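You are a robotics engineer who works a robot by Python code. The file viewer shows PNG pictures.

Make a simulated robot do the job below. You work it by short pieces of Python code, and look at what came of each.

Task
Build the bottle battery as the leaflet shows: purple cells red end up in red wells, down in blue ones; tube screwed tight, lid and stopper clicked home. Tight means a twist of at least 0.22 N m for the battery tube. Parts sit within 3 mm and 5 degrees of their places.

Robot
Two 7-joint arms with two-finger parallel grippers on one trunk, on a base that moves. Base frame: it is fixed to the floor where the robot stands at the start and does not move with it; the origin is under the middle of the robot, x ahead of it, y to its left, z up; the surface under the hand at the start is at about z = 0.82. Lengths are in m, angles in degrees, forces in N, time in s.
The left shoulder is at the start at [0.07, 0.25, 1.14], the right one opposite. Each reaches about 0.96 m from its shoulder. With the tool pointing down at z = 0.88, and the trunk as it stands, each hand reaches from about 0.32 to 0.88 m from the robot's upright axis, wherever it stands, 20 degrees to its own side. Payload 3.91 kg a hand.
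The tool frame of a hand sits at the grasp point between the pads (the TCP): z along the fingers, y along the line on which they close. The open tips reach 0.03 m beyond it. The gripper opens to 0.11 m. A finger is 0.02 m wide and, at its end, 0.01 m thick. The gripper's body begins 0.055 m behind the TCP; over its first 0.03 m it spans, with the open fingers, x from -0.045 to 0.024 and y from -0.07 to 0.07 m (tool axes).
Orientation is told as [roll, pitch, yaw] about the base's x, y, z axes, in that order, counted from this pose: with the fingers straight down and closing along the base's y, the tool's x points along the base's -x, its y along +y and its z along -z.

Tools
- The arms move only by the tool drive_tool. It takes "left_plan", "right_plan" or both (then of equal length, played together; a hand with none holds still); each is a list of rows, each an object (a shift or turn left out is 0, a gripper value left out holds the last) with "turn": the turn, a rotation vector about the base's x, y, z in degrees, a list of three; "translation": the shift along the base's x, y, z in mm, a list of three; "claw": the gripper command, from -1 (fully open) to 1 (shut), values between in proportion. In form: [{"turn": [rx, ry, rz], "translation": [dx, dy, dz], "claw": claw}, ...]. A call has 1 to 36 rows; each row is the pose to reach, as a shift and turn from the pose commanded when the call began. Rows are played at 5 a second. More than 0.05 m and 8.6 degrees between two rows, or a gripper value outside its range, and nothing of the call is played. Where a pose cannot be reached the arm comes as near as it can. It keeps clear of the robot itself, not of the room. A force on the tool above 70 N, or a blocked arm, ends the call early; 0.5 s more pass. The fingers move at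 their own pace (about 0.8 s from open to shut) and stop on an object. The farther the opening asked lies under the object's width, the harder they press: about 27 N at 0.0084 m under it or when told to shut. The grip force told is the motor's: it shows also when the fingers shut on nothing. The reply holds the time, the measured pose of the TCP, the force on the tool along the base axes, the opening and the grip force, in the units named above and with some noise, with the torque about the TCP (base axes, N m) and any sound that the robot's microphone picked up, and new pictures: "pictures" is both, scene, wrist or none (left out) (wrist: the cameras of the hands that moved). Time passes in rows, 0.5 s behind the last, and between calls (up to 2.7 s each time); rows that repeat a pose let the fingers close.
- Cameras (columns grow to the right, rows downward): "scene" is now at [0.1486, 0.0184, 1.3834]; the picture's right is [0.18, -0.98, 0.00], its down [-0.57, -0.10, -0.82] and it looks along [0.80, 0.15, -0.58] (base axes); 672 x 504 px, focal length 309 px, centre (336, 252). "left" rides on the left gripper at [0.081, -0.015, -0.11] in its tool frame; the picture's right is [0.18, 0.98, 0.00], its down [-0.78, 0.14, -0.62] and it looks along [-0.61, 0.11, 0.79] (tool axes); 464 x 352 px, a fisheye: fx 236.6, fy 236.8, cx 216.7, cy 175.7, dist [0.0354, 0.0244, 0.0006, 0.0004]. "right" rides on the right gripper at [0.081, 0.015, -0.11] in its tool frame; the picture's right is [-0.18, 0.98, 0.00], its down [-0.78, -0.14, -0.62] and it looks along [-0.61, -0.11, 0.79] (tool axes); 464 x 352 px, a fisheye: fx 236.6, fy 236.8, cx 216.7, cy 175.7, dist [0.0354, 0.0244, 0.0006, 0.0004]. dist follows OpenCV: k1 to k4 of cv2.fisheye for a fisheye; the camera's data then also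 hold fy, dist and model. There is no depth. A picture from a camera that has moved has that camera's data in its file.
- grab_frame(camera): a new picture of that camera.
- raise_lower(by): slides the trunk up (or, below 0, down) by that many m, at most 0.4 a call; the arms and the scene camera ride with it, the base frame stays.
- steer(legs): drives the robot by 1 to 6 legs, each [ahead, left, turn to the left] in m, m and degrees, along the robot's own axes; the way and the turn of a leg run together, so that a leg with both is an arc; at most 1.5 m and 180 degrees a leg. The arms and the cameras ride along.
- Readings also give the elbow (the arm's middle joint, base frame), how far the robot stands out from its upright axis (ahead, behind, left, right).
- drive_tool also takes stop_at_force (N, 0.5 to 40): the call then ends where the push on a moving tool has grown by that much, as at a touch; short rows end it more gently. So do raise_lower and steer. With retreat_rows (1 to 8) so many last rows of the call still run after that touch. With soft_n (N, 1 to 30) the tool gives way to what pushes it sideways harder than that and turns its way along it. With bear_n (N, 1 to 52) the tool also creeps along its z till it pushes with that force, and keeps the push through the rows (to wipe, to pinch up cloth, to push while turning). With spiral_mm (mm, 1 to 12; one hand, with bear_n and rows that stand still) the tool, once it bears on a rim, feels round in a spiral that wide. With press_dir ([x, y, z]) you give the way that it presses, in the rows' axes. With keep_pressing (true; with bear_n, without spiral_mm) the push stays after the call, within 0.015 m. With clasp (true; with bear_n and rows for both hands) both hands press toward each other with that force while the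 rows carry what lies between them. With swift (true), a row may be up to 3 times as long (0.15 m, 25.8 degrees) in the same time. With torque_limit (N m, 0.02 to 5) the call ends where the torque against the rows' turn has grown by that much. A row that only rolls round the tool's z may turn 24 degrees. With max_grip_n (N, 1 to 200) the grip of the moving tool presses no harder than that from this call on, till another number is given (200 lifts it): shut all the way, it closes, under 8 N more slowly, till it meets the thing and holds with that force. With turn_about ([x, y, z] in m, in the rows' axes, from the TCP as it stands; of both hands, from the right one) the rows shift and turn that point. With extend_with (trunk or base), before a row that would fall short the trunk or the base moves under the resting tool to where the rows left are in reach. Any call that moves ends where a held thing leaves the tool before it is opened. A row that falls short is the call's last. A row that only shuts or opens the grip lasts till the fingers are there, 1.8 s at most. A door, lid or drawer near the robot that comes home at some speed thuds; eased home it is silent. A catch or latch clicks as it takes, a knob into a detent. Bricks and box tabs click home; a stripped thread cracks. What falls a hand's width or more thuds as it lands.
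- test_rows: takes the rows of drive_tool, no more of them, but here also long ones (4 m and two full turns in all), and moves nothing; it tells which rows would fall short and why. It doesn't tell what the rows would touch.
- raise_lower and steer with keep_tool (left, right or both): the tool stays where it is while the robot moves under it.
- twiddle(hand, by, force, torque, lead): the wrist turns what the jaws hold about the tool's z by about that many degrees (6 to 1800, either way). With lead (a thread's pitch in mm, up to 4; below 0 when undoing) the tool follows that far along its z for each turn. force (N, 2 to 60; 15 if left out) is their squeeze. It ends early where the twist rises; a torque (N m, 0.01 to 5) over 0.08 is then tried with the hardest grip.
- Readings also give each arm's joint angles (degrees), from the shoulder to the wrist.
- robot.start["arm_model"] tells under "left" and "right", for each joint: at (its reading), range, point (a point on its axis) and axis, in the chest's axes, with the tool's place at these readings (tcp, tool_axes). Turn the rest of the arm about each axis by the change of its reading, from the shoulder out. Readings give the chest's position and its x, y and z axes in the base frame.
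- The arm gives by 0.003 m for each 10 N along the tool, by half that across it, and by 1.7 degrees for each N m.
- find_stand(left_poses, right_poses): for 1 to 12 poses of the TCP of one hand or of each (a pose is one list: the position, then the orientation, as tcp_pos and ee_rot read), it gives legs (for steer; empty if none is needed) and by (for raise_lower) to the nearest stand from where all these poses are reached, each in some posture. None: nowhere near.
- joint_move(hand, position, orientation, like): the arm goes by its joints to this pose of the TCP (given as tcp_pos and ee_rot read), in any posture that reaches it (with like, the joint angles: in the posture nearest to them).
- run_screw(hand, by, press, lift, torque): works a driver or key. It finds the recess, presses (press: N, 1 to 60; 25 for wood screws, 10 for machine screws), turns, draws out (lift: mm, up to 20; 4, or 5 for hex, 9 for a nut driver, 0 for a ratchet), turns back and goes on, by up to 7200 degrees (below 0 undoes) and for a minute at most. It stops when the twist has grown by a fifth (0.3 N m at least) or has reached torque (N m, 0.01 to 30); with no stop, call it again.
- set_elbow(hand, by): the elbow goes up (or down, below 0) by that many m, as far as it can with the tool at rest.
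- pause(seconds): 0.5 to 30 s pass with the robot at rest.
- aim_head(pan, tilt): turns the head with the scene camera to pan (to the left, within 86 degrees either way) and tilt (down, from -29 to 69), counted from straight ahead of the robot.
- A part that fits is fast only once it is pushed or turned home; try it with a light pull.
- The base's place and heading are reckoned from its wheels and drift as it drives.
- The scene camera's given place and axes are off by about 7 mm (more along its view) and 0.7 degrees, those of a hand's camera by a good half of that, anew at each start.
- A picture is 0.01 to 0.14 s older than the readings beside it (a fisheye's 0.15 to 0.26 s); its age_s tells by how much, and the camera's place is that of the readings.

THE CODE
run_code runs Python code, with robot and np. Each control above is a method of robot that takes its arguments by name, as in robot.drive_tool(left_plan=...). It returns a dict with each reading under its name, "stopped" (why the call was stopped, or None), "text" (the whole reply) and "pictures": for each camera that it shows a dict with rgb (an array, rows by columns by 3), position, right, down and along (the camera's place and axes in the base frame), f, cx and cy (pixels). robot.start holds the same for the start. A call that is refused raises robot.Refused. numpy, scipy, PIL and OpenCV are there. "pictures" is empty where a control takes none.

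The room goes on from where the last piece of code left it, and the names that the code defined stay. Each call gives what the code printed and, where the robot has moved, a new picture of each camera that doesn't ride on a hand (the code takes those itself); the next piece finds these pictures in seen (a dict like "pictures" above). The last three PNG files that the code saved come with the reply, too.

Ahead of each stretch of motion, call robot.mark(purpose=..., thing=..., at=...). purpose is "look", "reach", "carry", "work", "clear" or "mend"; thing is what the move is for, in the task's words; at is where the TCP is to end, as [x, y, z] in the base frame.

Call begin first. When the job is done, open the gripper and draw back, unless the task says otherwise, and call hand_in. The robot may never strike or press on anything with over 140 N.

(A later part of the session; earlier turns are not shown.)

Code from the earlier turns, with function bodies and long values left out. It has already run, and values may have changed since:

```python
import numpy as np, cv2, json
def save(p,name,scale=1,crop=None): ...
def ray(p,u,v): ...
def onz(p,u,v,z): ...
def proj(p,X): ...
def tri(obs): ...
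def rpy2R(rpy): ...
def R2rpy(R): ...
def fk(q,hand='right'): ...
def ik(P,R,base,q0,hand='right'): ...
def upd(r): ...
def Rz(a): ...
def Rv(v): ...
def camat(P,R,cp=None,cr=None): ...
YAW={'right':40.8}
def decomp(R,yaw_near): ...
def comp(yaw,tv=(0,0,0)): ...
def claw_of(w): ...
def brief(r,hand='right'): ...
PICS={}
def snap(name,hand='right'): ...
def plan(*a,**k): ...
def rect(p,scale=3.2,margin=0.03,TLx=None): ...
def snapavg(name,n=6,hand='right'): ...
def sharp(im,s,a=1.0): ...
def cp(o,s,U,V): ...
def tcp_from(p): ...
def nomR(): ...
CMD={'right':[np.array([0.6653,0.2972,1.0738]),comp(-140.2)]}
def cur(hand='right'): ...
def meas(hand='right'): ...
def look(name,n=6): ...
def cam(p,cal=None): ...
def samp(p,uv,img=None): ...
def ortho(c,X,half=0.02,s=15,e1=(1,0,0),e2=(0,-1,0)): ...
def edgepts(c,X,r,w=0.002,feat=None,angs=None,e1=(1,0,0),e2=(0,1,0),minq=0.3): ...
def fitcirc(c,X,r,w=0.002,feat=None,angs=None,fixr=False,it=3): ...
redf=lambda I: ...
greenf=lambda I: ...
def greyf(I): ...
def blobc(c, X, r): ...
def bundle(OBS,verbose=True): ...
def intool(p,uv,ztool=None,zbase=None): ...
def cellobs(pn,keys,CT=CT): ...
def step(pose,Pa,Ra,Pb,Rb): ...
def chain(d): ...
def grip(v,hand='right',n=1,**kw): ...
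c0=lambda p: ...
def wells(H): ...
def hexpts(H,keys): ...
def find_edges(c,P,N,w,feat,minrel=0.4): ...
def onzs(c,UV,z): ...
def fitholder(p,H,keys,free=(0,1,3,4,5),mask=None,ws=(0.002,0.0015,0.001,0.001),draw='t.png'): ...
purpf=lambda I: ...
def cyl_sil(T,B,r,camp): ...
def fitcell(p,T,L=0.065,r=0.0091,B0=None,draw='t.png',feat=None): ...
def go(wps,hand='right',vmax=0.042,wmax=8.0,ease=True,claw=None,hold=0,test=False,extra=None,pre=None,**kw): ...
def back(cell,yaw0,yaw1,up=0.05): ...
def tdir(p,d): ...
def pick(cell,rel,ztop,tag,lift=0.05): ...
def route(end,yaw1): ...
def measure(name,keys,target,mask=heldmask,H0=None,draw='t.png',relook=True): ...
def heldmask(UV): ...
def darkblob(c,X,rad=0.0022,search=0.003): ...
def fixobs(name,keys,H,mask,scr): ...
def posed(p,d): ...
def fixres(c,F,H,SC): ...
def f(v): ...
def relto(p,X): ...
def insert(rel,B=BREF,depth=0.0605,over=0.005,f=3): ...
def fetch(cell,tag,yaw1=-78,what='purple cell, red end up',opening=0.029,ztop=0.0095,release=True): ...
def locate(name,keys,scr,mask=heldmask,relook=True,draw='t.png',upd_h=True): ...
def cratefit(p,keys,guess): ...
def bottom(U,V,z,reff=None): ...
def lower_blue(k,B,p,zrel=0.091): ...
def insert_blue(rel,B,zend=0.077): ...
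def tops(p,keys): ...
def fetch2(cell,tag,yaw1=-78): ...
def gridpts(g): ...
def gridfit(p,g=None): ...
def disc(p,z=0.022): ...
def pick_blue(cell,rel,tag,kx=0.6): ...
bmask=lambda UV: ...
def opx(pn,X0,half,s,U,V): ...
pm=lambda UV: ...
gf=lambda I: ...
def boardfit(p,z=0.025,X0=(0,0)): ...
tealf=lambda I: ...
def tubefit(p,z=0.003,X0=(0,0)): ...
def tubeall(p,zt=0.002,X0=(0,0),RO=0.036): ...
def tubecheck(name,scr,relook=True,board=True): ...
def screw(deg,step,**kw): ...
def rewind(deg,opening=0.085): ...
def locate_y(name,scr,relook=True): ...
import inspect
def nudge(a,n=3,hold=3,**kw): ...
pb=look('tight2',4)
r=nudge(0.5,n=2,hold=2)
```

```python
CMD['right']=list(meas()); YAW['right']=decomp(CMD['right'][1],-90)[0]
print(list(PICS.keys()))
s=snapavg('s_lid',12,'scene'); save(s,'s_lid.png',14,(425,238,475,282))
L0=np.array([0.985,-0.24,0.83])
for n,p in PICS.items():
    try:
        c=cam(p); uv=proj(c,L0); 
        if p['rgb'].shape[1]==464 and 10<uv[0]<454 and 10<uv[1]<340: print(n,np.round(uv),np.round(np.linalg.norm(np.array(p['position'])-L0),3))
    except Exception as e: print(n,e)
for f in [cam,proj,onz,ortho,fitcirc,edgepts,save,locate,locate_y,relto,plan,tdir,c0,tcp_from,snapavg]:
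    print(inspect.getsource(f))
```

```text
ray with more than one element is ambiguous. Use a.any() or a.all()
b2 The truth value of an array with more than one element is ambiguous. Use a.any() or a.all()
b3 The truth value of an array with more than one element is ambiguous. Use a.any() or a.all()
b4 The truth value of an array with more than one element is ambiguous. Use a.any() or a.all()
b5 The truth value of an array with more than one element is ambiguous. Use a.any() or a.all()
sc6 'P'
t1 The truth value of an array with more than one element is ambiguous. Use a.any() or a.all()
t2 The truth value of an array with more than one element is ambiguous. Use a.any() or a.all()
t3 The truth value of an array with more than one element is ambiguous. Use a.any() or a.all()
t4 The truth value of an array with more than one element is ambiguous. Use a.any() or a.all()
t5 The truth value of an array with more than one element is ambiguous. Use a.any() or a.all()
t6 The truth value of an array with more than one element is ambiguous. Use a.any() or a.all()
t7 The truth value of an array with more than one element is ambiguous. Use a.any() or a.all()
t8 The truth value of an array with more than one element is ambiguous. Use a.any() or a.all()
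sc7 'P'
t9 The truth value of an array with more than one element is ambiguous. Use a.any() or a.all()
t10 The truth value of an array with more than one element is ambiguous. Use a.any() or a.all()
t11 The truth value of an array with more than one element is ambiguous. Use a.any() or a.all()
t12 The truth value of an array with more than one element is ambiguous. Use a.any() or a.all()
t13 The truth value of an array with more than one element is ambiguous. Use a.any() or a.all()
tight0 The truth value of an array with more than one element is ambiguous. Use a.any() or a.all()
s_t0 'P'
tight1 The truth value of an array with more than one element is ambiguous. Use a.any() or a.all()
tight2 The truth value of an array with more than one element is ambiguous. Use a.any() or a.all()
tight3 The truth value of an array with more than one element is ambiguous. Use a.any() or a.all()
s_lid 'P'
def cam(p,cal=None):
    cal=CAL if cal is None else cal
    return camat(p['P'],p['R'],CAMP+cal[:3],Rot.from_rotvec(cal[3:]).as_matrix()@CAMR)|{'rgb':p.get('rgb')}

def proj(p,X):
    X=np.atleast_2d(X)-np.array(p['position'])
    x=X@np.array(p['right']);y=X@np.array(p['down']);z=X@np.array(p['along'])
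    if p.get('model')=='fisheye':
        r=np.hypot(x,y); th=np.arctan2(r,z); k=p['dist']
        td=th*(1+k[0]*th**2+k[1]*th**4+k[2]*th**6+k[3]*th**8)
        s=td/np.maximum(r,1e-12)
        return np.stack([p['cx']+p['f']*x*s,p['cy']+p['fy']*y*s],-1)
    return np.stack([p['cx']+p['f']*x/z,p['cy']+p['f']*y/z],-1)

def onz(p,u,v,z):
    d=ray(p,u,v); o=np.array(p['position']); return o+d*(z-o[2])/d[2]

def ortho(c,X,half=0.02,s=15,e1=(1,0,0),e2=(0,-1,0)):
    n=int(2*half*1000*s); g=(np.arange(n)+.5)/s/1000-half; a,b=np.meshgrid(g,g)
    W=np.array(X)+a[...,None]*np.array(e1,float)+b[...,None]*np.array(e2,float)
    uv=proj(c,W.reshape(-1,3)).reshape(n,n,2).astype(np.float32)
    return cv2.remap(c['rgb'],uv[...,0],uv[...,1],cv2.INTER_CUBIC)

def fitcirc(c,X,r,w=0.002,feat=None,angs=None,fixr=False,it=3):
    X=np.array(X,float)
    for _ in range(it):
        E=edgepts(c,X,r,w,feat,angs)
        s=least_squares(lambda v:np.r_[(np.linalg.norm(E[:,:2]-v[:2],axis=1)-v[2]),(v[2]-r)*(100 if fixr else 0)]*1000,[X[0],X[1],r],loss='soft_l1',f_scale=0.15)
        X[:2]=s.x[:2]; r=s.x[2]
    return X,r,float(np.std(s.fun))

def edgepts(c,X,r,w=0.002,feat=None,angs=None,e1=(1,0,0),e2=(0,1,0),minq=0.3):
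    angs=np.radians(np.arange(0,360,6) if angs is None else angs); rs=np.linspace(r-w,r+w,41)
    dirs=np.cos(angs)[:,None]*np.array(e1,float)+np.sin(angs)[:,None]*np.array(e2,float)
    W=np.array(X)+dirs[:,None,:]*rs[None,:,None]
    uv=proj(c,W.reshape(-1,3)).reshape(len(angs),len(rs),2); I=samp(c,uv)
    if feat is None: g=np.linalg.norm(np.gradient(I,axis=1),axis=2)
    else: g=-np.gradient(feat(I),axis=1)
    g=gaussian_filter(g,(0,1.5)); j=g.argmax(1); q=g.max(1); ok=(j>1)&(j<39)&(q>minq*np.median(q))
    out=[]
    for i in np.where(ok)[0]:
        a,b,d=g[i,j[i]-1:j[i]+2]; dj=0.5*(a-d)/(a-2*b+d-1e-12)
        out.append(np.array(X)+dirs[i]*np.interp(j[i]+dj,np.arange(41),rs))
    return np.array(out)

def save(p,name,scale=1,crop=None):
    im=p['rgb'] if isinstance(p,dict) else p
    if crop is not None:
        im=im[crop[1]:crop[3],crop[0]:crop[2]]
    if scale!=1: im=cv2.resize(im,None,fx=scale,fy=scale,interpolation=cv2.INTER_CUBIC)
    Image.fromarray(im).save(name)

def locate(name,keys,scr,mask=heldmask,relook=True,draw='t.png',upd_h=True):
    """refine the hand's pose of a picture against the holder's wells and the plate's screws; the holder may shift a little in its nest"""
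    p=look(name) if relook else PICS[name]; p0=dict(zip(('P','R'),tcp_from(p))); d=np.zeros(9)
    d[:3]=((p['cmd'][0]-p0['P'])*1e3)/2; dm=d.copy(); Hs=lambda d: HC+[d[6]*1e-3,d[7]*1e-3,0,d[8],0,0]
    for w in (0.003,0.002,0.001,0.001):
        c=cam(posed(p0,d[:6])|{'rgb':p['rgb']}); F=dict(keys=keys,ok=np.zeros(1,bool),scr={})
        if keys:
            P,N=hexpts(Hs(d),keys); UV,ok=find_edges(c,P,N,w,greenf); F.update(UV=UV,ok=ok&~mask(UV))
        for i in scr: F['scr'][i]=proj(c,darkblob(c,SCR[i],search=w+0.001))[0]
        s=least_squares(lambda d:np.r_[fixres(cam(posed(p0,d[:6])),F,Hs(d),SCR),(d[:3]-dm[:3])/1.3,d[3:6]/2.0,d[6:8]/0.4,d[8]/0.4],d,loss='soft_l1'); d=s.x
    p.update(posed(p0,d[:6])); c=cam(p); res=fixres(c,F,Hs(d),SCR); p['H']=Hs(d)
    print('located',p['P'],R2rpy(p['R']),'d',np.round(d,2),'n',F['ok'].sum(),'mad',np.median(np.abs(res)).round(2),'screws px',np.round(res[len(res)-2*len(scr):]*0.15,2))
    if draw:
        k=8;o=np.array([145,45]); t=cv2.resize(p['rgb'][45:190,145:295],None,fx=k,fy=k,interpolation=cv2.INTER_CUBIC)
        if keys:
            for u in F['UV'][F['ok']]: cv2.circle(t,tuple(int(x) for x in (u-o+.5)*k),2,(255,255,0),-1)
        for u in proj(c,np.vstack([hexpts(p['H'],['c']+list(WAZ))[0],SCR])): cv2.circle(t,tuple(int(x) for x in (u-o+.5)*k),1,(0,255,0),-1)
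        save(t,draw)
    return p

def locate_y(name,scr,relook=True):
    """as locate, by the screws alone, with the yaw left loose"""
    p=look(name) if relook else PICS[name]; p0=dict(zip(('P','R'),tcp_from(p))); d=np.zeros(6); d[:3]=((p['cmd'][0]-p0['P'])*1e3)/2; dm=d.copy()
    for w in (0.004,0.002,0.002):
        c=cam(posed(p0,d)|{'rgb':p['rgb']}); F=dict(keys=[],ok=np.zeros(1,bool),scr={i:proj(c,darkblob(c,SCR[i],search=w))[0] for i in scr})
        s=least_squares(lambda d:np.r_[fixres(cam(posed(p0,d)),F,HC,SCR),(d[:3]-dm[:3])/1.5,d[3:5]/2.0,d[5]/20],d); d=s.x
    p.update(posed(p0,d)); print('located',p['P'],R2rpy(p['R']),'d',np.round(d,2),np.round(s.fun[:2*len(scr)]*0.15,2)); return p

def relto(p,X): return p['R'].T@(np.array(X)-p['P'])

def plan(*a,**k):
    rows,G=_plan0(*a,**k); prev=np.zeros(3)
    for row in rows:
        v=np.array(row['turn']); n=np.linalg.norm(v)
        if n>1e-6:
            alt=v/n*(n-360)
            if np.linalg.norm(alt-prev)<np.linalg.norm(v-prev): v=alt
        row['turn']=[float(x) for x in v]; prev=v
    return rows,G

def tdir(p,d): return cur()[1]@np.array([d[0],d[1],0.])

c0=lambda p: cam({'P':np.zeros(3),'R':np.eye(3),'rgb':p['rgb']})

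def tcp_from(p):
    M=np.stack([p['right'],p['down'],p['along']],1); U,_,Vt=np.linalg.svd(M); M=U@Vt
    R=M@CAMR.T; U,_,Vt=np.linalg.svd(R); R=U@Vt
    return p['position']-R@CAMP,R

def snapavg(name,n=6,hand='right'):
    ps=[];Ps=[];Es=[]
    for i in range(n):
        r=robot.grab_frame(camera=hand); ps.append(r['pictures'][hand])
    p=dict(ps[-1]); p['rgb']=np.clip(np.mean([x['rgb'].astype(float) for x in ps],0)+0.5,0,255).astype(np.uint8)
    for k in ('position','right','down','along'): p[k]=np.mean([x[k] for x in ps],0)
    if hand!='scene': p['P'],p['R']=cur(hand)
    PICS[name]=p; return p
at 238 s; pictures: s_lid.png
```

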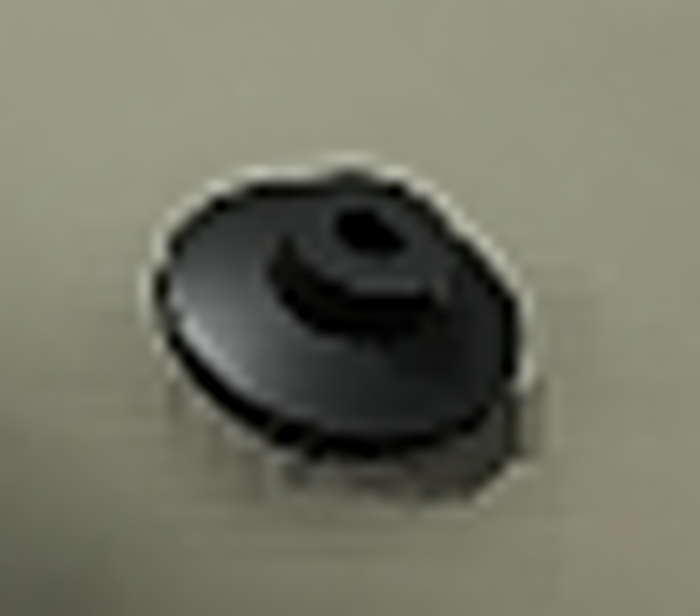

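```python
L0=np.array([0.985,-0.24,0.83]); ST0=np.array([0.685,-0.228,0.83])
for X,nm in((L0,'lid'),(ST0,'stopper')):
  out=[]
  for n,p in PICS.items():
    if 'P' not in p or p['rgb'].shape[1]!=464: continue
    c=cam(p); uv=proj(c,X)[0]
    if 10<uv[0]<454 and 10<uv[1]<340: out.append((n,tuple(np.round(uv).astype(int).tolist()),float(np.round(np.linalg.norm(np.array(c['position'])-X),3))))
  print(nm,out)
print(list(PICS.keys()))
import os; print([f for f in os.listdir('.') if f.endswith('.png')]); print(os.getcwd())
```

```text
lid [('c2', (328, 304), 0.739), ('g1', (333, 318), 0.728), ('g1s', (332, 318), 0.728), ('h1', (328, 298), 0.747), ('g2', (333, 319), 0.726), ('g2s', (333, 318), 0.726), ('h2', (328, 301), 0.739), ('f1', (309, 200), 0.414), ('f2', (317, 220), 0.385), ('f3', (322, 231), 0.371), ('c3', (340, 307), 0.784), ('g3', (344, 320), 0.774), ('gs3', (344, 319), 0.775), ('h3', (340, 304), 0.789), ('f4', (176, 222), 0.44), ('f5', (173, 246), 0.404), ('f6', (170, 257), 0.396), ('c4', (368, 293), 0.776), ('g4', (373, 308), 0.763), ('gs4', (373, 308), 0.763), ('h4', (368, 292), 0.776), ('f7', (393, 86), 0.377), ('f8', (421, 98), 0.333), ('f9', (432, 106), 0.322), ('c5', (349, 308), 0.836), ('g5', (354, 321), 0.821), ('gs5', (354, 320), 0.822), ('h5', (349, 306), 0.834), ('f10', (308, 187), 0.403), ('f11', (322, 212), 0.365), ('f12', (325, 222), 0.352), ('c6', (328, 310), 0.777), ('g6', (331, 319), 0.769), ('gs6', (331, 318), 0.766), ('h6', (328, 302), 0.78), ('f13', (185, 213), 0.436), ('f14', (182, 238), 0.397), ('f15', (180, 242), 0.391), ('f16', (180, 242), 0.391), ('c7', (356, 297), 0.758), ('g7', (360, 307), 0.75), ('h7', (355, 291), 0.763), ('f17', (378, 72), 0.37), ('f18', (404, 85), 0.329), ('f19', (407, 86), 0.328), ('f20', (410, 89), 0.322), ('f21',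 (410, 89), 0.322), ('c8', (366, 299), 0.808), ('g8', (371, 309), 0.802), ('h8', (364, 295), 0.815), ('f22', (306, 201), 0.44), ('f23', (317, 223), 0.405), ('f24', (318, 228), 0.398), ('f25', (318, 228), 0.398), ('p1', (368, 175), 0.284), ('p2', (385, 198), 0.264), ('p3', (385, 198), 0.264), ('p4', (362, 175), 0.382), ('p5', (366, 182), 0.37), ('b4', (365, 168), 0.383), ('b5', (371, 177), 0.368), ('t1', (326, 264), 0.58), ('t2', (333, 284), 0.552), ('t3', (334, 286), 0.555), ('t4', (333, 285), 0.556), ('t5', (62, 23), 0.393), ('t6', (52, 27), 0.375), ('t7', (25, 31), 0.332), ('t8', (18, 33), 0.322), ('t9', (417, 78), 0.337), ('t11', (14, 49), 0.324), ('tight0', (189, 242), 0.395), ('tight1', (205, 244), 0.395), ('tight2', (208, 244), 0.395), ('tight3', (209, 244), 0.395)]
stopper [('leaf1', (372, 155), 0.741), ('c1', (405, 190), 0.67), ('c2', (221, 308), 0.649), ('g1', (223, 325), 0.637), ('g1s', (223, 325), 0.638), ('h1', (223, 303), 0.657), ('g2', (223, 326), 0.636), ('g2s', (223, 325), 0.634), ('h2', (222, 307), 0.651), ('f1', (204, 273), 0.574), ('f2', (203, 289), 0.553), ('f3', (203, 299), 0.542), ('c3', (241, 314), 0.679), ('g3', (242, 329), 0.667), ('gs3', (242, 328), 0.668), ('h3', (241, 311), 0.683), ('f4', (35, 201), 0.548), ('f5', (21, 220), 0.52), ('f6', (15, 229), 0.514), ('c4', (269, 303), 0.639), ('g4', (272, 320), 0.623), ('gs4', (272, 320), 0.623), ('h4', (269, 302), 0.639), ('f7', (381, 221), 0.566), ('f8', (395, 240), 0.537), ('f9', (399, 248), 0.531), ('c5', (257, 316), 0.716), ('g5', (258, 331), 0.7), ('gs5', (258, 330), 0.701), ('h5', (257, 313), 0.715), ('f10', (202, 265), 0.56), ('f11', (202, 287), 0.529), ('f12', (201, 297), 0.521), ('c6', (227, 315), 0.687), ('g6', (228, 325), 0.678), ('gs6', (227, 325), 0.675), ('h6', (228, 307), 0.69), ('f13',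 (42, 193), 0.537), ('f14', (26, 213), 0.506), ('f15', (23, 216), 0.502), ('f16', (22, 215), 0.502), ('c7', (254, 306), 0.636), ('g7', (256, 318), 0.625), ('h7', (255, 300), 0.642), ('f17', (374, 213), 0.552), ('f18', (386, 232), 0.525), ('f19', (387, 234), 0.525), ('f20', (389, 237), 0.521), ('f21', (388, 237), 0.521), ('c8', (272, 309), 0.673), ('g8', (274, 321), 0.664), ('h8', (271, 303), 0.68), ('f22', (207, 270), 0.6), ('f23', (208, 291), 0.574), ('f24', (207, 295), 0.568), ('f25', (207, 294), 0.569), ('p1', (207, 286), 0.42), ('p2', (208, 306), 0.406), ('p3', (208, 305), 0.406), ('p4', (277, 277), 0.558), ('p5', (277, 283), 0.551), ('b1', (169, 250), 0.32), ('b2', (167, 277), 0.292), ('b3', (165, 277), 0.293), ('b4', (284, 273), 0.56), ('b5', (285, 282), 0.549), ('t1', (200, 238), 0.431), ('t2', (197, 263), 0.396), ('t3', (199, 265), 0.398), ('t4', (199, 265), 0.398), ('t9', (398, 228), 0.528), ('tight0', (39, 232), 0.524), ('tight1', (59, 245), 0.53), ('tight2', (61, 248), 0.53), ('tight3', (63, 248), 0.53)]
['rr1', 'leaf1', 'sc3', 'c1', 'c2', 'g1', 'g1s', 'h1', 'sc4', 'g2', 'g2s', 'h2', 'f1', 'f2', 'f3', 'c3', 'g3', 'gs3', 'h3', 'f4', 'f5', 'f6', 'c4', 'g4', 'gs4', 'h4', 'f7', 'f8', 'f9', 'c5', 'g5', 'gs5', 'h5', 'f10', 'f11', 'f12', 'c6', 'g6', 'gs6', 'h6', 'f13', 'f14', 'f15', 'f16', 'c7', 'g7', 'h7', 'f17', 'f18', 'f19', 'f20', 'f21', 'c8', 'g8', 'h8', 'f22', 'f23', 'f24', 'f25', 'p1', 'p2', 'p3', 'p4', 'p5', 'sc5', 'b1', 'b2', 'b3', 'b4', 'b5', 'sc6', 't1', 't2', 't3', 't4', 't5', 't6', 't7', 't8', 'sc7', 't9', 't10', 't11', 't12', 't13', 'tight0', 's_t0', 'tight1', 'tight2', 'tight3', 's_lid']
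['r1.png', 'r.png', 't.png', 'leaf.png', 'parts.png', 's.png', 'leaf45.png', 'tight0.png', 's2.png', 'l.png', 's_lid.png', 's_t0.png', 't2.png', 'leaf678.png', 'r2.png', 'tight2.png']
/workdir/runs/start0
at 238 s; pictures: none, as the robot has not moved
```

```python
def viewat(c,X,half=0.05,n=300):
    X=np.array(X,float); d=X-np.array(c['position']); d/=np.linalg.norm(d)
    e1=np.cross(d,[0,0,1.]); e1/=np.linalg.norm(e1); e2=np.cross(d,e1)
    return ortho(c,X,half,n/(2*half*1000)+1e-9,e1,e2)
def sheet(names,X,half,n=300,gam=1.0,cols=4):
    ims=[]
    for k in names:
        im=viewat(cam(PICS[k]),X,half,n)[:n,:n]; im=(255*(im/255.)**gam).astype(np.uint8).copy(); cv2.putText(im,k,(5,15),0,0.5,(255,0,0),1); ims.append(im)
    while len(ims)%cols: ims.append(np.zeros_like(ims[0]))
    return np.vstack([np.hstack(ims[i:i+cols]) for i in range(0,len(ims),cols)])
save(sheet(['p1','p2','p3','f9','f21','f3','t9','b5'],L0,0.06,gam=0.7),'t.png')
save(sheet(['b1','b2','b3','p1','t2','t1','f9','tight0'],ST0,0.03),'t2.png')
```

```text
at 238 s; pictures: t.png, t2.png
```

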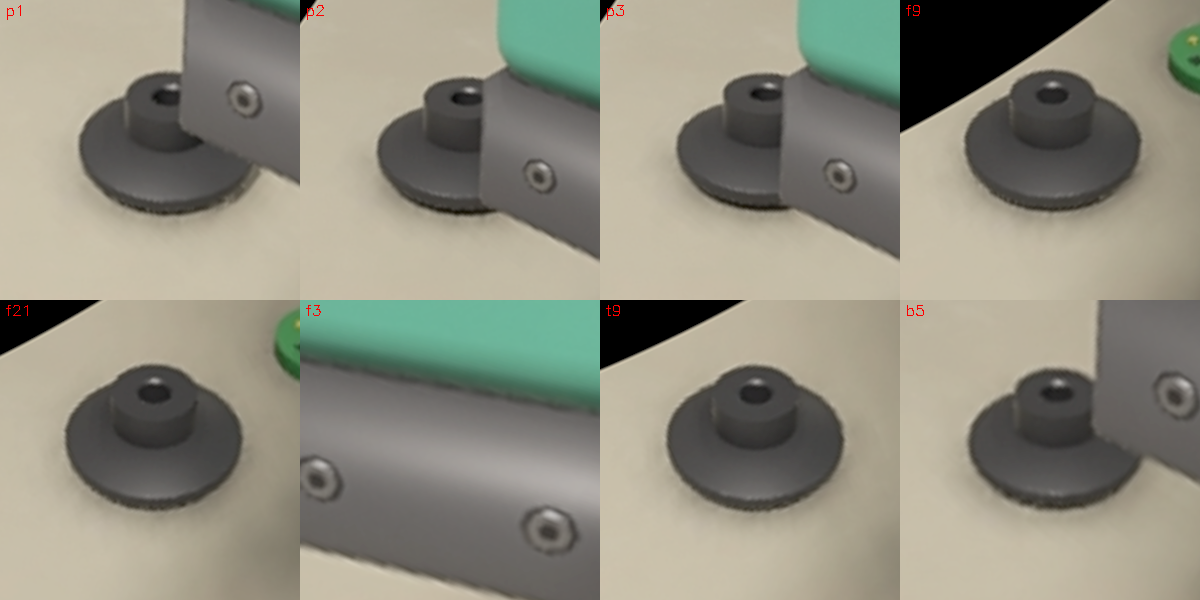

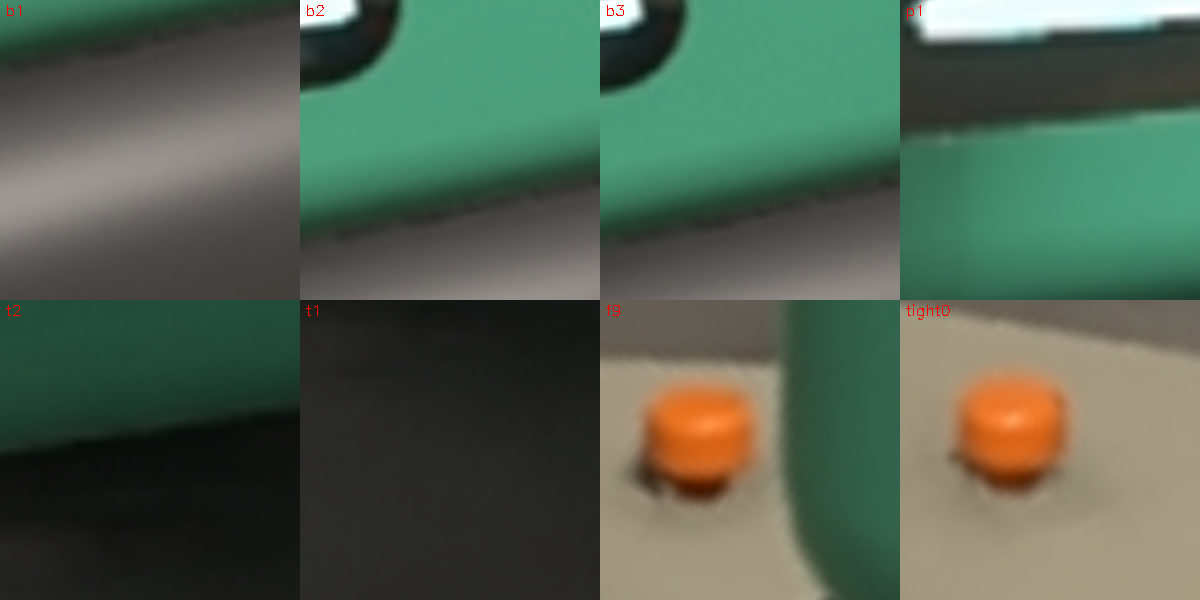

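View /workdir/runs/start0/leaf678.png

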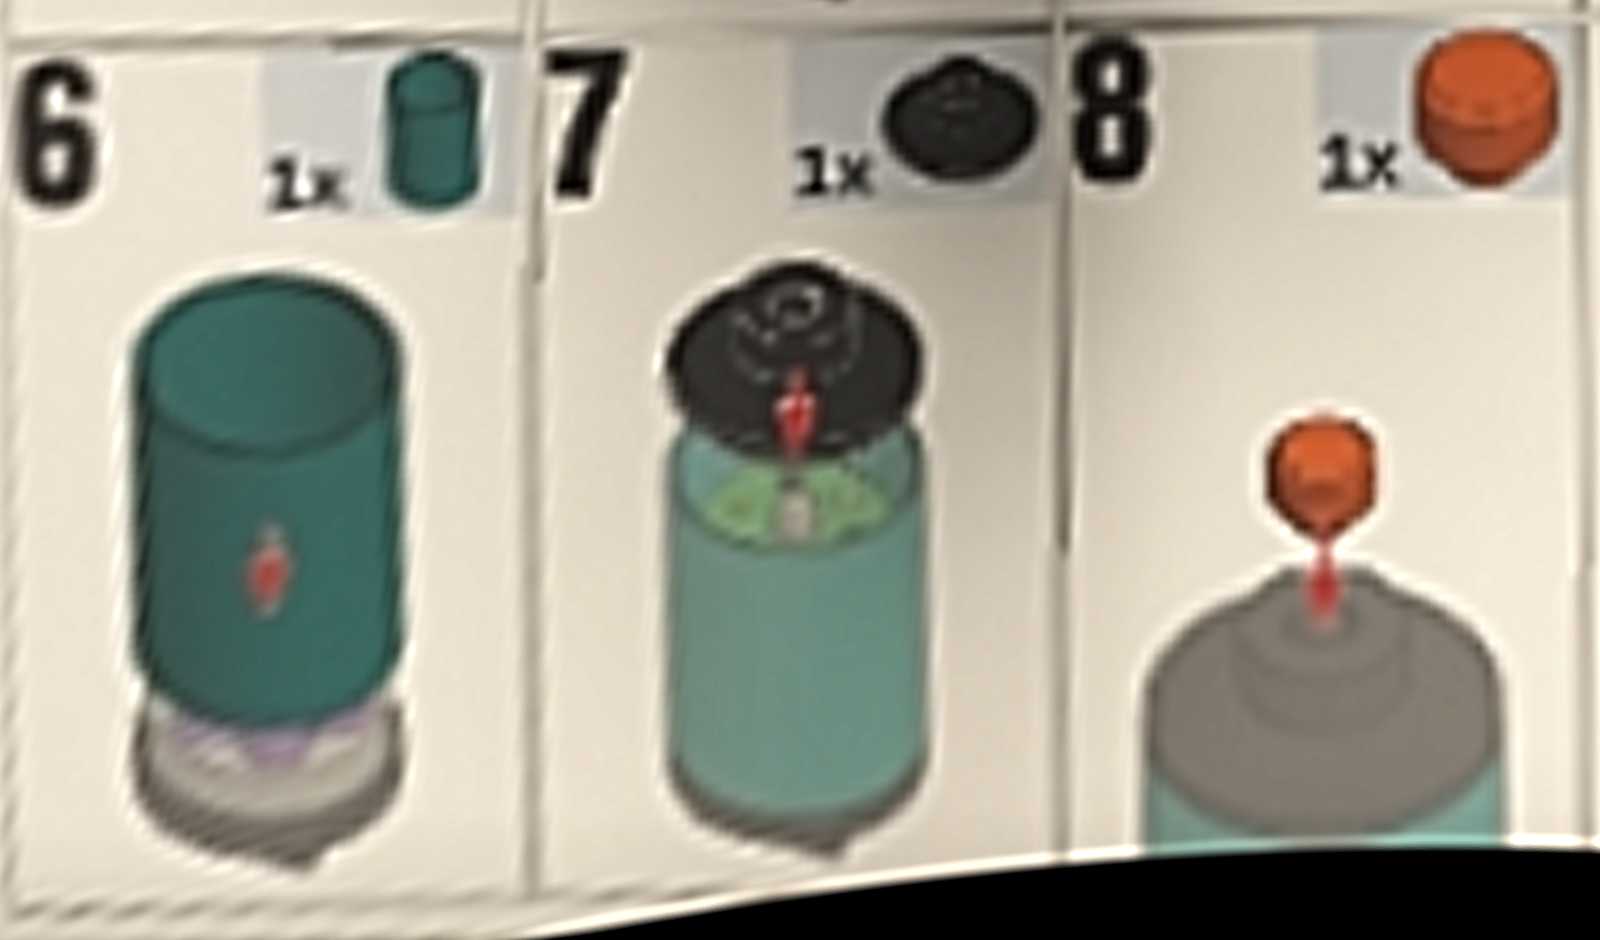

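```python
def view2uv(c,X,half,n,u,v):
    X=np.array(X,float); d=X-np.array(c['position']); d/=np.linalg.norm(d)
    e1=np.cross(d,[0,0,1.]); e1/=np.linalg.norm(e1); e2=np.cross(d,e1)
    return X+e1*((u+.5)/n*2-1)*half+e2*((v+.5)/n*2-1)*half
obs={'p1':(169,95),'p2':(167,97),'p3':(166,93),'f9':(152,93),'f21':(154,91),'t9':(156,92),'b5':(157,92)}
A=np.zeros((3,3));b=np.zeros(3)
for k,(u,v) in obs.items():
    c=cam(PICS[k]); o=np.array(c['position']); d=view2uv(c,L0,0.06,300,u,v)-o; d/=np.linalg.norm(d); M=np.eye(3)-np.outer(d,d); A+=M;b+=M@o
    print(k,o,o+d*(0.855-o[2])/d[2])
LT=np.linalg.solve(A,b); print(LT)
```

```text
p1 [ 1.0029 -0.0212  1.0108] [ 0.9774 -0.2416  0.855 ]
p2 [ 1.0022 -0.0197  0.9744] [ 0.9786 -0.2374  0.855 ]
p3 [ 1.0023 -0.0194  0.9745] [ 0.9787 -0.2406  0.855 ]
f9 [ 1.1394 -0.0445  1.0334] [ 0.982  -0.2423  0.855 ]
f21 [ 1.1222 -0.0581  1.057 ] [ 0.9796 -0.2443  0.855 ]
t9 [ 1.1193 -0.0419  1.0667] [ 0.9795 -0.2437  0.855 ]
b5 [1.1227 0.0097 1.062 ] [ 0.9803 -0.2425  0.855 ]
[ 0.9772 -0.2478  0.8505]
at 238 s; pictures: none, as the robot has not moved
```

```python
P0=cur()[0]
wps=[([P0[0],P0[1],0.975],-90.3),([P0[0]-0.002,P0[1]-0.006,1.0],-93),([1.02,-0.09,1.005],-108),([0.985,-0.215,0.96],-130),([0.979,-0.243,0.92],-134)]
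G=go(wps,test=True,claw=[(0,claw_of(0.095)),(0.55,claw_of(0.06))]); print(np.round(G[:,:4],3))
robot.mark(purpose='clear',thing='battery tube',at=[float(P0[0]),float(P0[1]),1.0])
r=grip(claw_of(0.095))
robot.mark(purpose='reach',thing='lid',at=[0.979,-0.243,0.872])
r=go(wps,claw=[(0,claw_of(0.095)),(0.55,claw_of(0.06))],vmax=0.036)
p=look('l1',8); save(p,'t.png',2)
```

```text
10 every row is in reach
[[   1.043   -0.007    0.969  -90.3  ]
 [   1.041   -0.012    0.999  -92.656]
 [   1.032   -0.046    1.004 -100.059]
 [   1.022   -0.084    1.005 -106.863]
 [   1.011   -0.122    1.002 -113.82 ]
 [   1.      -0.158    0.991 -120.397]
 [   0.991   -0.193    0.974 -126.386]
 [   0.983   -0.224    0.952 -131.289]
 [   0.98    -0.238    0.93  -133.28 ]
 [   0.979   -0.243    0.92  -134.   ]]
t 239.0 pos [1.0433, -0.0068, 0.9497] rot [0.1, 0.2, -90.7] F [0.5, 0.3, -0.4] M [0.03, 0.03, -0.01] open 0.095 grip 0.0 q [70.9, 57.1, -77.5, 71.5, -98.6, 82.9, -34.7] elbow [0.8111, -0.2975, 1.1904] | stopped: None
    ["right joints allow a turn about the tool's z of: [210.0, -130.0]"]
t 241.7 pos [0.9812, -0.244, 0.9184] rot [-0.2, 0.1, -134.2] F [-0.2, -0.3, -0.9] M [0.0, 0.02, -0.01] open 0.06 grip 0.0 q [57.9, 87.0, -78.8, 90.5, -91.8, 69.0, -1.2] elbow [0.7198, -0.4776, 1.2436] | stopped: None
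    ["right joints allow a turn about the tool's z of: [170.0, -170.0]"]
l1 cam-derived [ 0.9799 -0.2433  0.9202] [  -0.338    -0.0246 -134.2444] cmd [ 0.979 -0.243  0.92 ] [   0.    0. -134.]
at 242 s; pictures: scene, t.png
```

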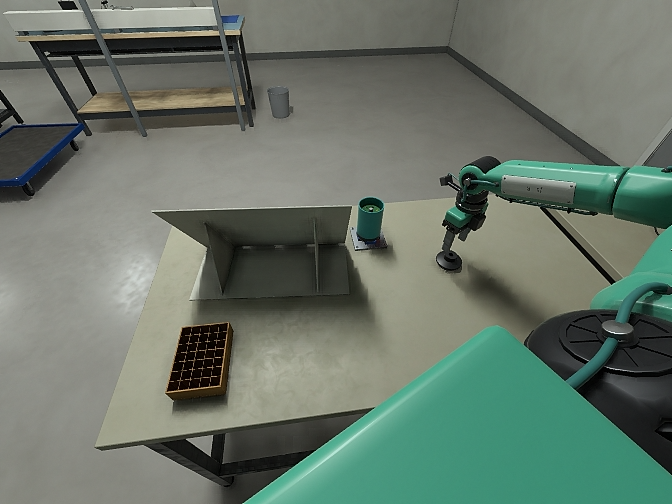

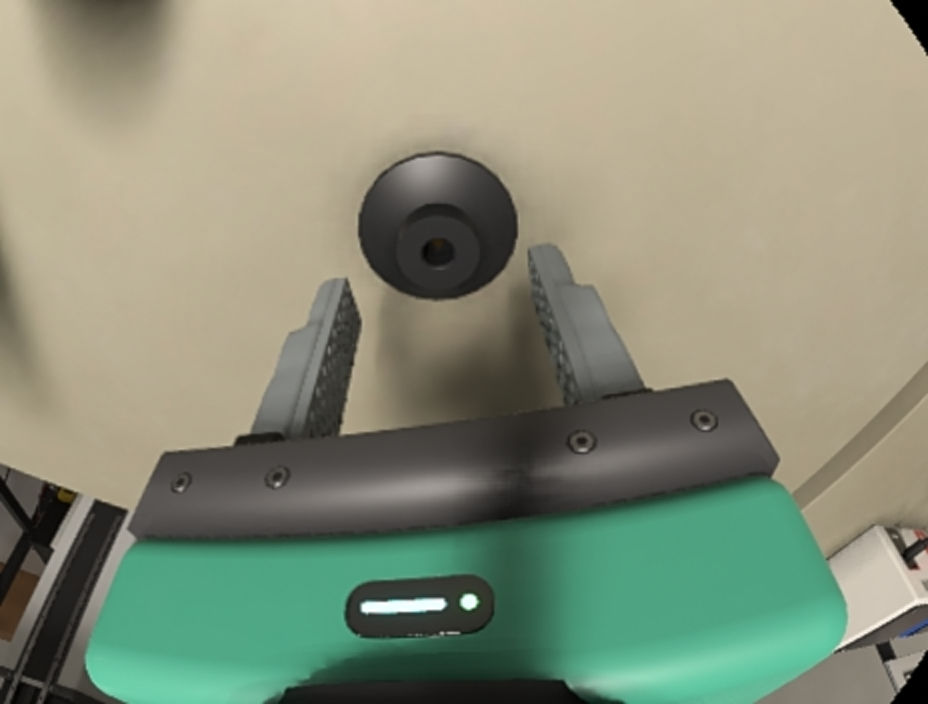

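```python
p=PICS['l1']; c=cam(p); lum=lambda I:I.mean(-1)
for z in (0.826,0.829,0.832):
    X,r_,e=fitcirc(c,[0.979,-0.243,z],0.036,0.004,lambda I:-lum(I)); print('rim',z,X,r_,e)
im=(255*(p['rgb']/255.)**0.6).astype(np.uint8); save(im,'t.png',10,(170,68,270,158))
def rayobs(k,X): 
    c=cam(PICS[k]); o=np.array(c['position']); d=np.array(X)-o; return o,d/np.linalg.norm(d)
for z in (0.850,0.853,0.856,0.859):
    Xh=onz(c,437/2-.25,254/2-.25,z)
    Xh,rh,e=fitcirc(c,Xh,0.0063,0.002,None); print('hole',z,Xh,rh,e)
    Xn,rn,e=fitcirc(c,Xh,0.017,0.002,None); print('neck',z,Xn,rn,e)
```

```text
rim 0.826 [ 0.9735 -0.2462  0.826 ] 0.03749439099645331 0.2827526933770121
rim 0.829 [ 0.9746 -0.2455  0.829 ] 0.03694347800034792 0.27852764778999384
rim 0.832 [ 0.9756 -0.2447  0.832 ] 0.036392560779876765 0.27425960772412755
hole 0.85 [ 0.9743 -0.246   0.85  ] 0.006759307222746678 0.3623251506403526
neck 0.85 [ 0.9735 -0.2463  0.85  ] 0.017427001674030988 0.3013233109938567
hole 0.853 [ 0.9754 -0.2452  0.853 ] 0.006654523029461292 0.3605274851766812
neck 0.853 [ 0.9747 -0.2455  0.853 ] 0.017136774306326905 0.2960425349049098
hole 0.856 [ 0.9766 -0.2443  0.856 ] 0.006542250426513381 0.35186749590310656
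neck 0.856 [ 0.9759 -0.2446  0.856 ] 0.01684654699492521 0.29085324174798055
hole 0.859 [ 0.9778 -0.2435  0.859 ] 0.0064299698891734465 0.34470044444061804
neck 0.859 [ 0.9771 -0.2438  0.859 ] 0.016556321991648026 0.2857451216276033
at 242 s; pictures: t.png
```

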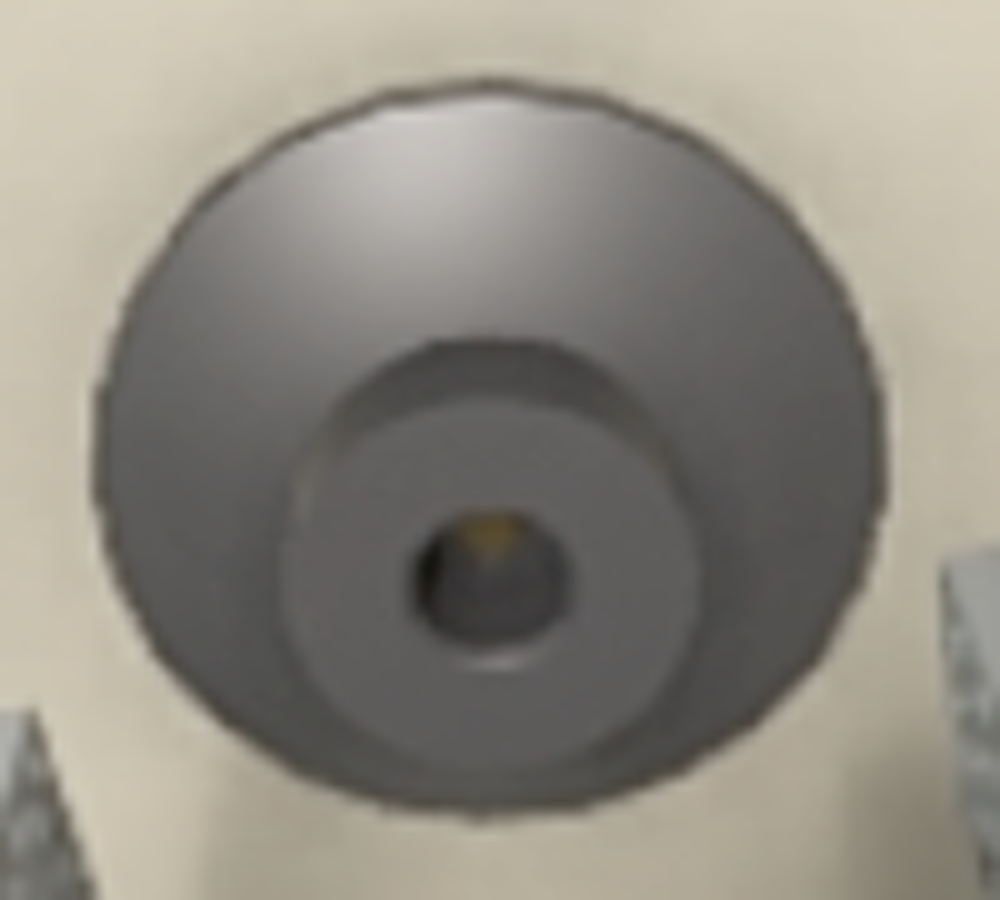

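```python
robot.mark(purpose='reach',thing='lid',at=[0.974,-0.2457,0.872])
r=go([([0.9745,-0.2455,0.895],-134),([0.974,-0.2457,0.873],-134)],vmax=0.018,claw=[(0,claw_of(0.048))],hold=1)
p=look('l2',8)
def lidfit(p,zr,zn,guess=(0,0),angs_r=None,angs_n=None):
    c=c0(p)
    X,r_,e=fitcirc(c,[guess[0],guess[1],zr],0.037,0.004,lambda I:-lum(I),angs=angs_r); print('rim',X*1000,r_*1000,e)
    Xh,rh,e=fitcirc(c,[X[0],X[1],zn],0.0067,0.002,None); print('hole',Xh*1000,rh*1000,e)
    Xn,rn,e=fitcirc(c,Xh,0.0172,0.0015,None,angs=angs_n); print('neck',Xn*1000,rn*1000,e)
    return X,Xh,Xn
AR=np.r_[np.arange(-55,56,4),np.arange(135,226,4)]
for dz in (0,0.002,-0.002): lidfit(p,0.873-0.828+dz,0.873-0.852+dz,angs_r=AR,angs_n=AR)
im=(255*(p['rgb']/255.)**0.7).astype(np.uint8); save(im,'t.png',7,(150,75,290,205))
```

```text
t 243.0 pos [0.9742, -0.2451, 0.8727] rot [0.0, 0.2, -134.6] F [-0.5, -0.6, -0.8] M [0.0, 0.0, 0.01] open 0.0483 grip 0.1 q [54.0, 85.1, -80.9, 88.9, -92.6, 62.9, -0.5] elbow [0.7251, -0.4686, 1.2311] | stopped: None
    ["right joints allow a turn about the tool's z of: [170.0, -170.0]"]
l2 cam-derived [ 0.9738 -0.2466  0.8731] [  -0.1763    0.2251 -134.4744] cmd [ 0.974  -0.2457  0.873 ] [   0.    0. -134.]
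rim [ 1.526   1.8484 45.    ] 36.508215285494266 0.27260561548588863
hole [ 2.9403  1.8774 21.    ] 6.267606211258645 0.5166898365627532
neck [ 2.042   1.5759 21.    ] 16.810114516611023 0.3130802029708085
rim [ 0.5077  1.7177 47.    ] 36.97905498796944 0.27648591425169833
hole [ 1.757   1.7217 23.    ] 6.362739121675381 0.5279653251313623
neck [ 0.8814  1.3278 23.    ] 17.07737032739354 0.33003810105690884
rim [ 2.5425  1.9807 43.    ] 36.039473703173236 0.26820223870177884
hole [ 4.1096  2.0325 19.    ] 6.180168448639581 0.5623731457546661
neck [ 3.2947  1.6651 19.    ] 16.53677278389472 0.41370476811384505
at 243 s; pictures: scene, t.png
```

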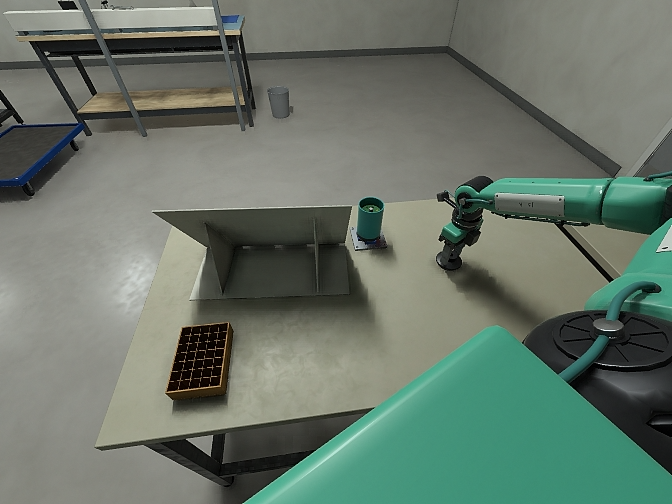

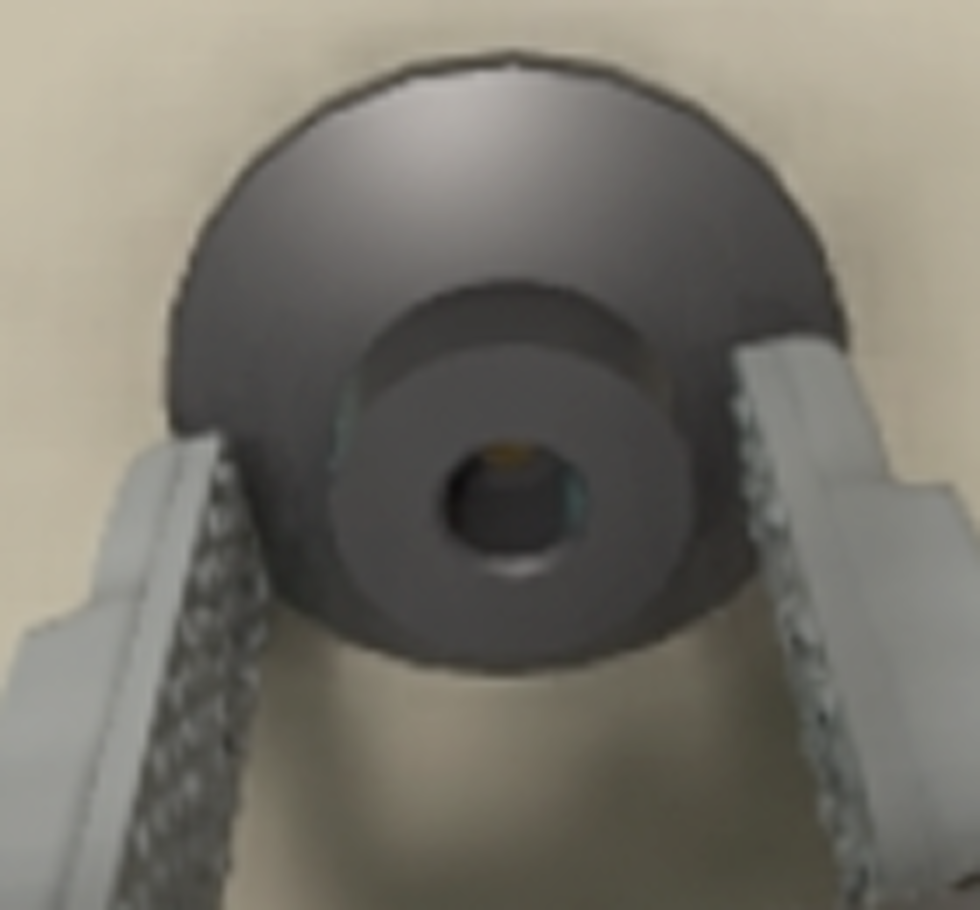

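```python
P=cur()[0]+tdir(None,[0.0010,0.0016])+[0,0,-0.0025]
r=go([(P,-134)],claw=[(0,claw_of(0.044))],extra=[{'claw':1.0}])
p=look('l3',8)
for dz in (0,0.002): lidfit(p,0.0435+dz,0.0195+dz,angs_r=AR,angs_n=AR)
im=(255*(p['rgb']/255.)**0.7).astype(np.uint8); save(im,'t.png',7,(150,75,290,205))
```

```text
t 244.0 pos [0.9766, -0.2466, 0.8706] rot [0.0, 0.1, -134.6] F [-0.8, -0.3, 3.5] M [0.02, -0.01, -0.04] open 0.0328 grip 26.8 q [53.9, 84.8, -80.8, 88.2, -92.4, 62.8, -0.9] elbow [0.724, -0.4666, 1.2307] | stopped: None
    ["right joints allow a turn about the tool's z of: [170.0, -170.0]"]
l3 cam-derived [ 0.9768 -0.2479  0.872 ] [  -0.1983    0.0926 -134.6509] cmd [ 0.9758 -0.2461  0.8705] [   0.    0. -134.]
rim [ 0.2827 -0.0681 43.5   ] 37.036105153764225 0.2764202315388666
hole [ 1.3962 -0.1234 19.5   ] 6.4480727833315425 0.1854446873349679
neck [ 0.4352 -0.4509 19.5   ] 17.092185246458516 0.2986987347960997
rim [-0.7609 -0.2241 45.5   ] 37.51781572728065 0.2803186566488642
hole [ 0.1761 -0.3103 21.5   ] 6.547330350865654 0.18876456715947934
neck [-0.8019 -0.6391 21.5   ] 17.35615389117719 0.2975779306189606
at 244 s; pictures: scene, t.png
```

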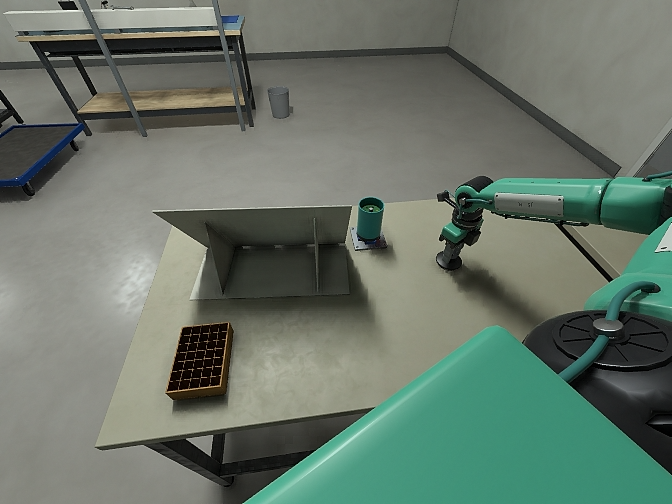

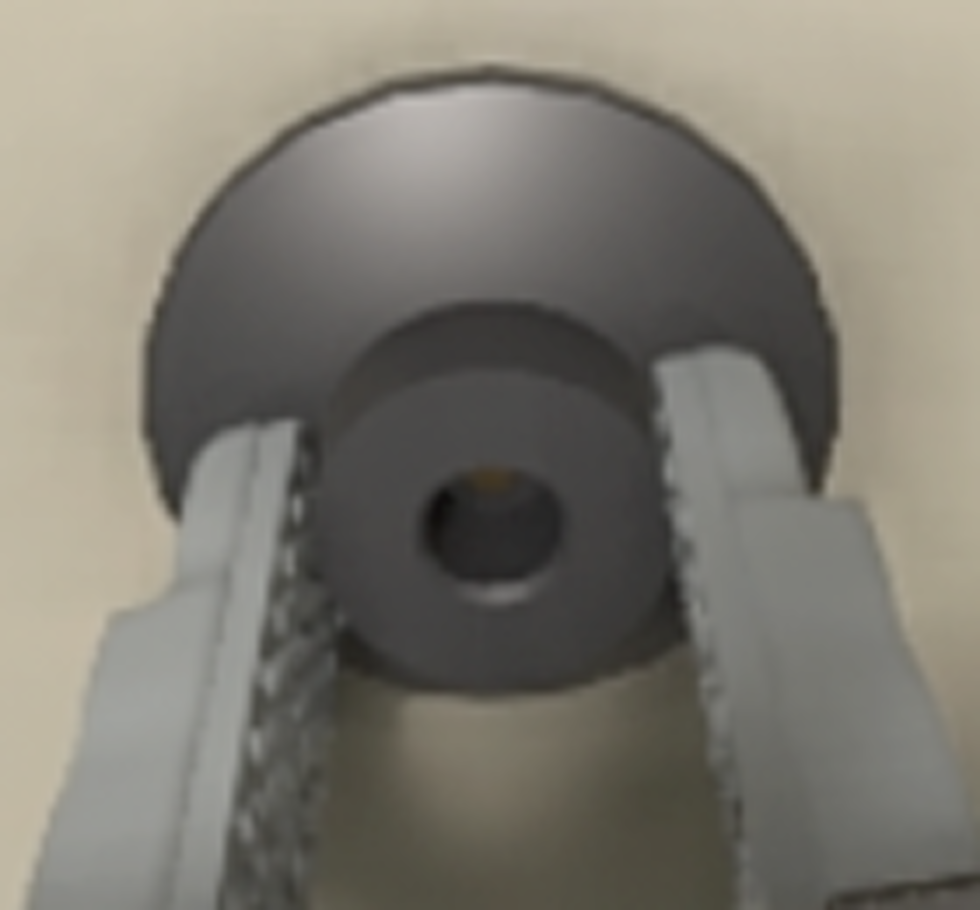

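```python
P0=cur()[0]
robot.mark(purpose='carry',thing='lid',at=[1.0435,-0.0087,0.994])
wps=[(P0+[0,0,0.02],-134),([0.985,-0.222,0.96],-134),([1.012,-0.125,1.03],-134),([1.038,-0.03,1.04],-134),([1.0435,-0.0087,1.032],-134)]
r=go(wps,vmax=0.03,hold=1)
p=locate('l4',[],[0,1,2],draw=None)
for dz in (0,): lidfit(p,0.0435+dz,0.0195+dz,angs_r=np.arange(-55,56,4),angs_n=AR)
im=(255*(p['rgb']/255.)**0.8).astype(np.uint8); save(im,'t.png',6,(140,35,300,195))
```

```text
t 247.2 pos [1.046, -0.0107, 1.0346] rot [0.0, 0.1, -134.6] F [-0.3, -0.6, -0.7] M [-0.01, 0.01, 0.02] open 0.0328 grip 27.2 q [75.4, 58.5, -72.1, 74.0, -98.7, 92.7, 9.4] elbow [0.8137, -0.3049, 1.2135] | stopped: None
    ["right joints allow a turn about the tool's z of: [160.0, -180.0]"]
l4 cam-derived [ 1.0449 -0.0098  1.0344] [  -0.2197    0.0377 -134.6098] cmd [ 1.0435 -0.0087  1.032 ] [   0.    0. -134.]
located [ 1.0442 -0.011   1.0371] [  -0.2211    0.007  -134.6306] d [-0.67 -1.2   2.74 -0.36  0.39 -0.36  0.    0.    0.  ] n 0 mad 0.63 screws px [ 0.26  0.05  0.03 -0.11 -5.24  0.07]
rim [ 0.7997 -0.3296 43.5   ] 36.32102826586517 1.0276300549595796
hole [ 1.5896 -0.1982 19.5   ] 6.567677700300708 0.33866314541425524
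neck [-0.4578 -0.6692 19.5   ] 17.981519989737343 0.4328401542125628
at 247 s; pictures: scene, t.png
```

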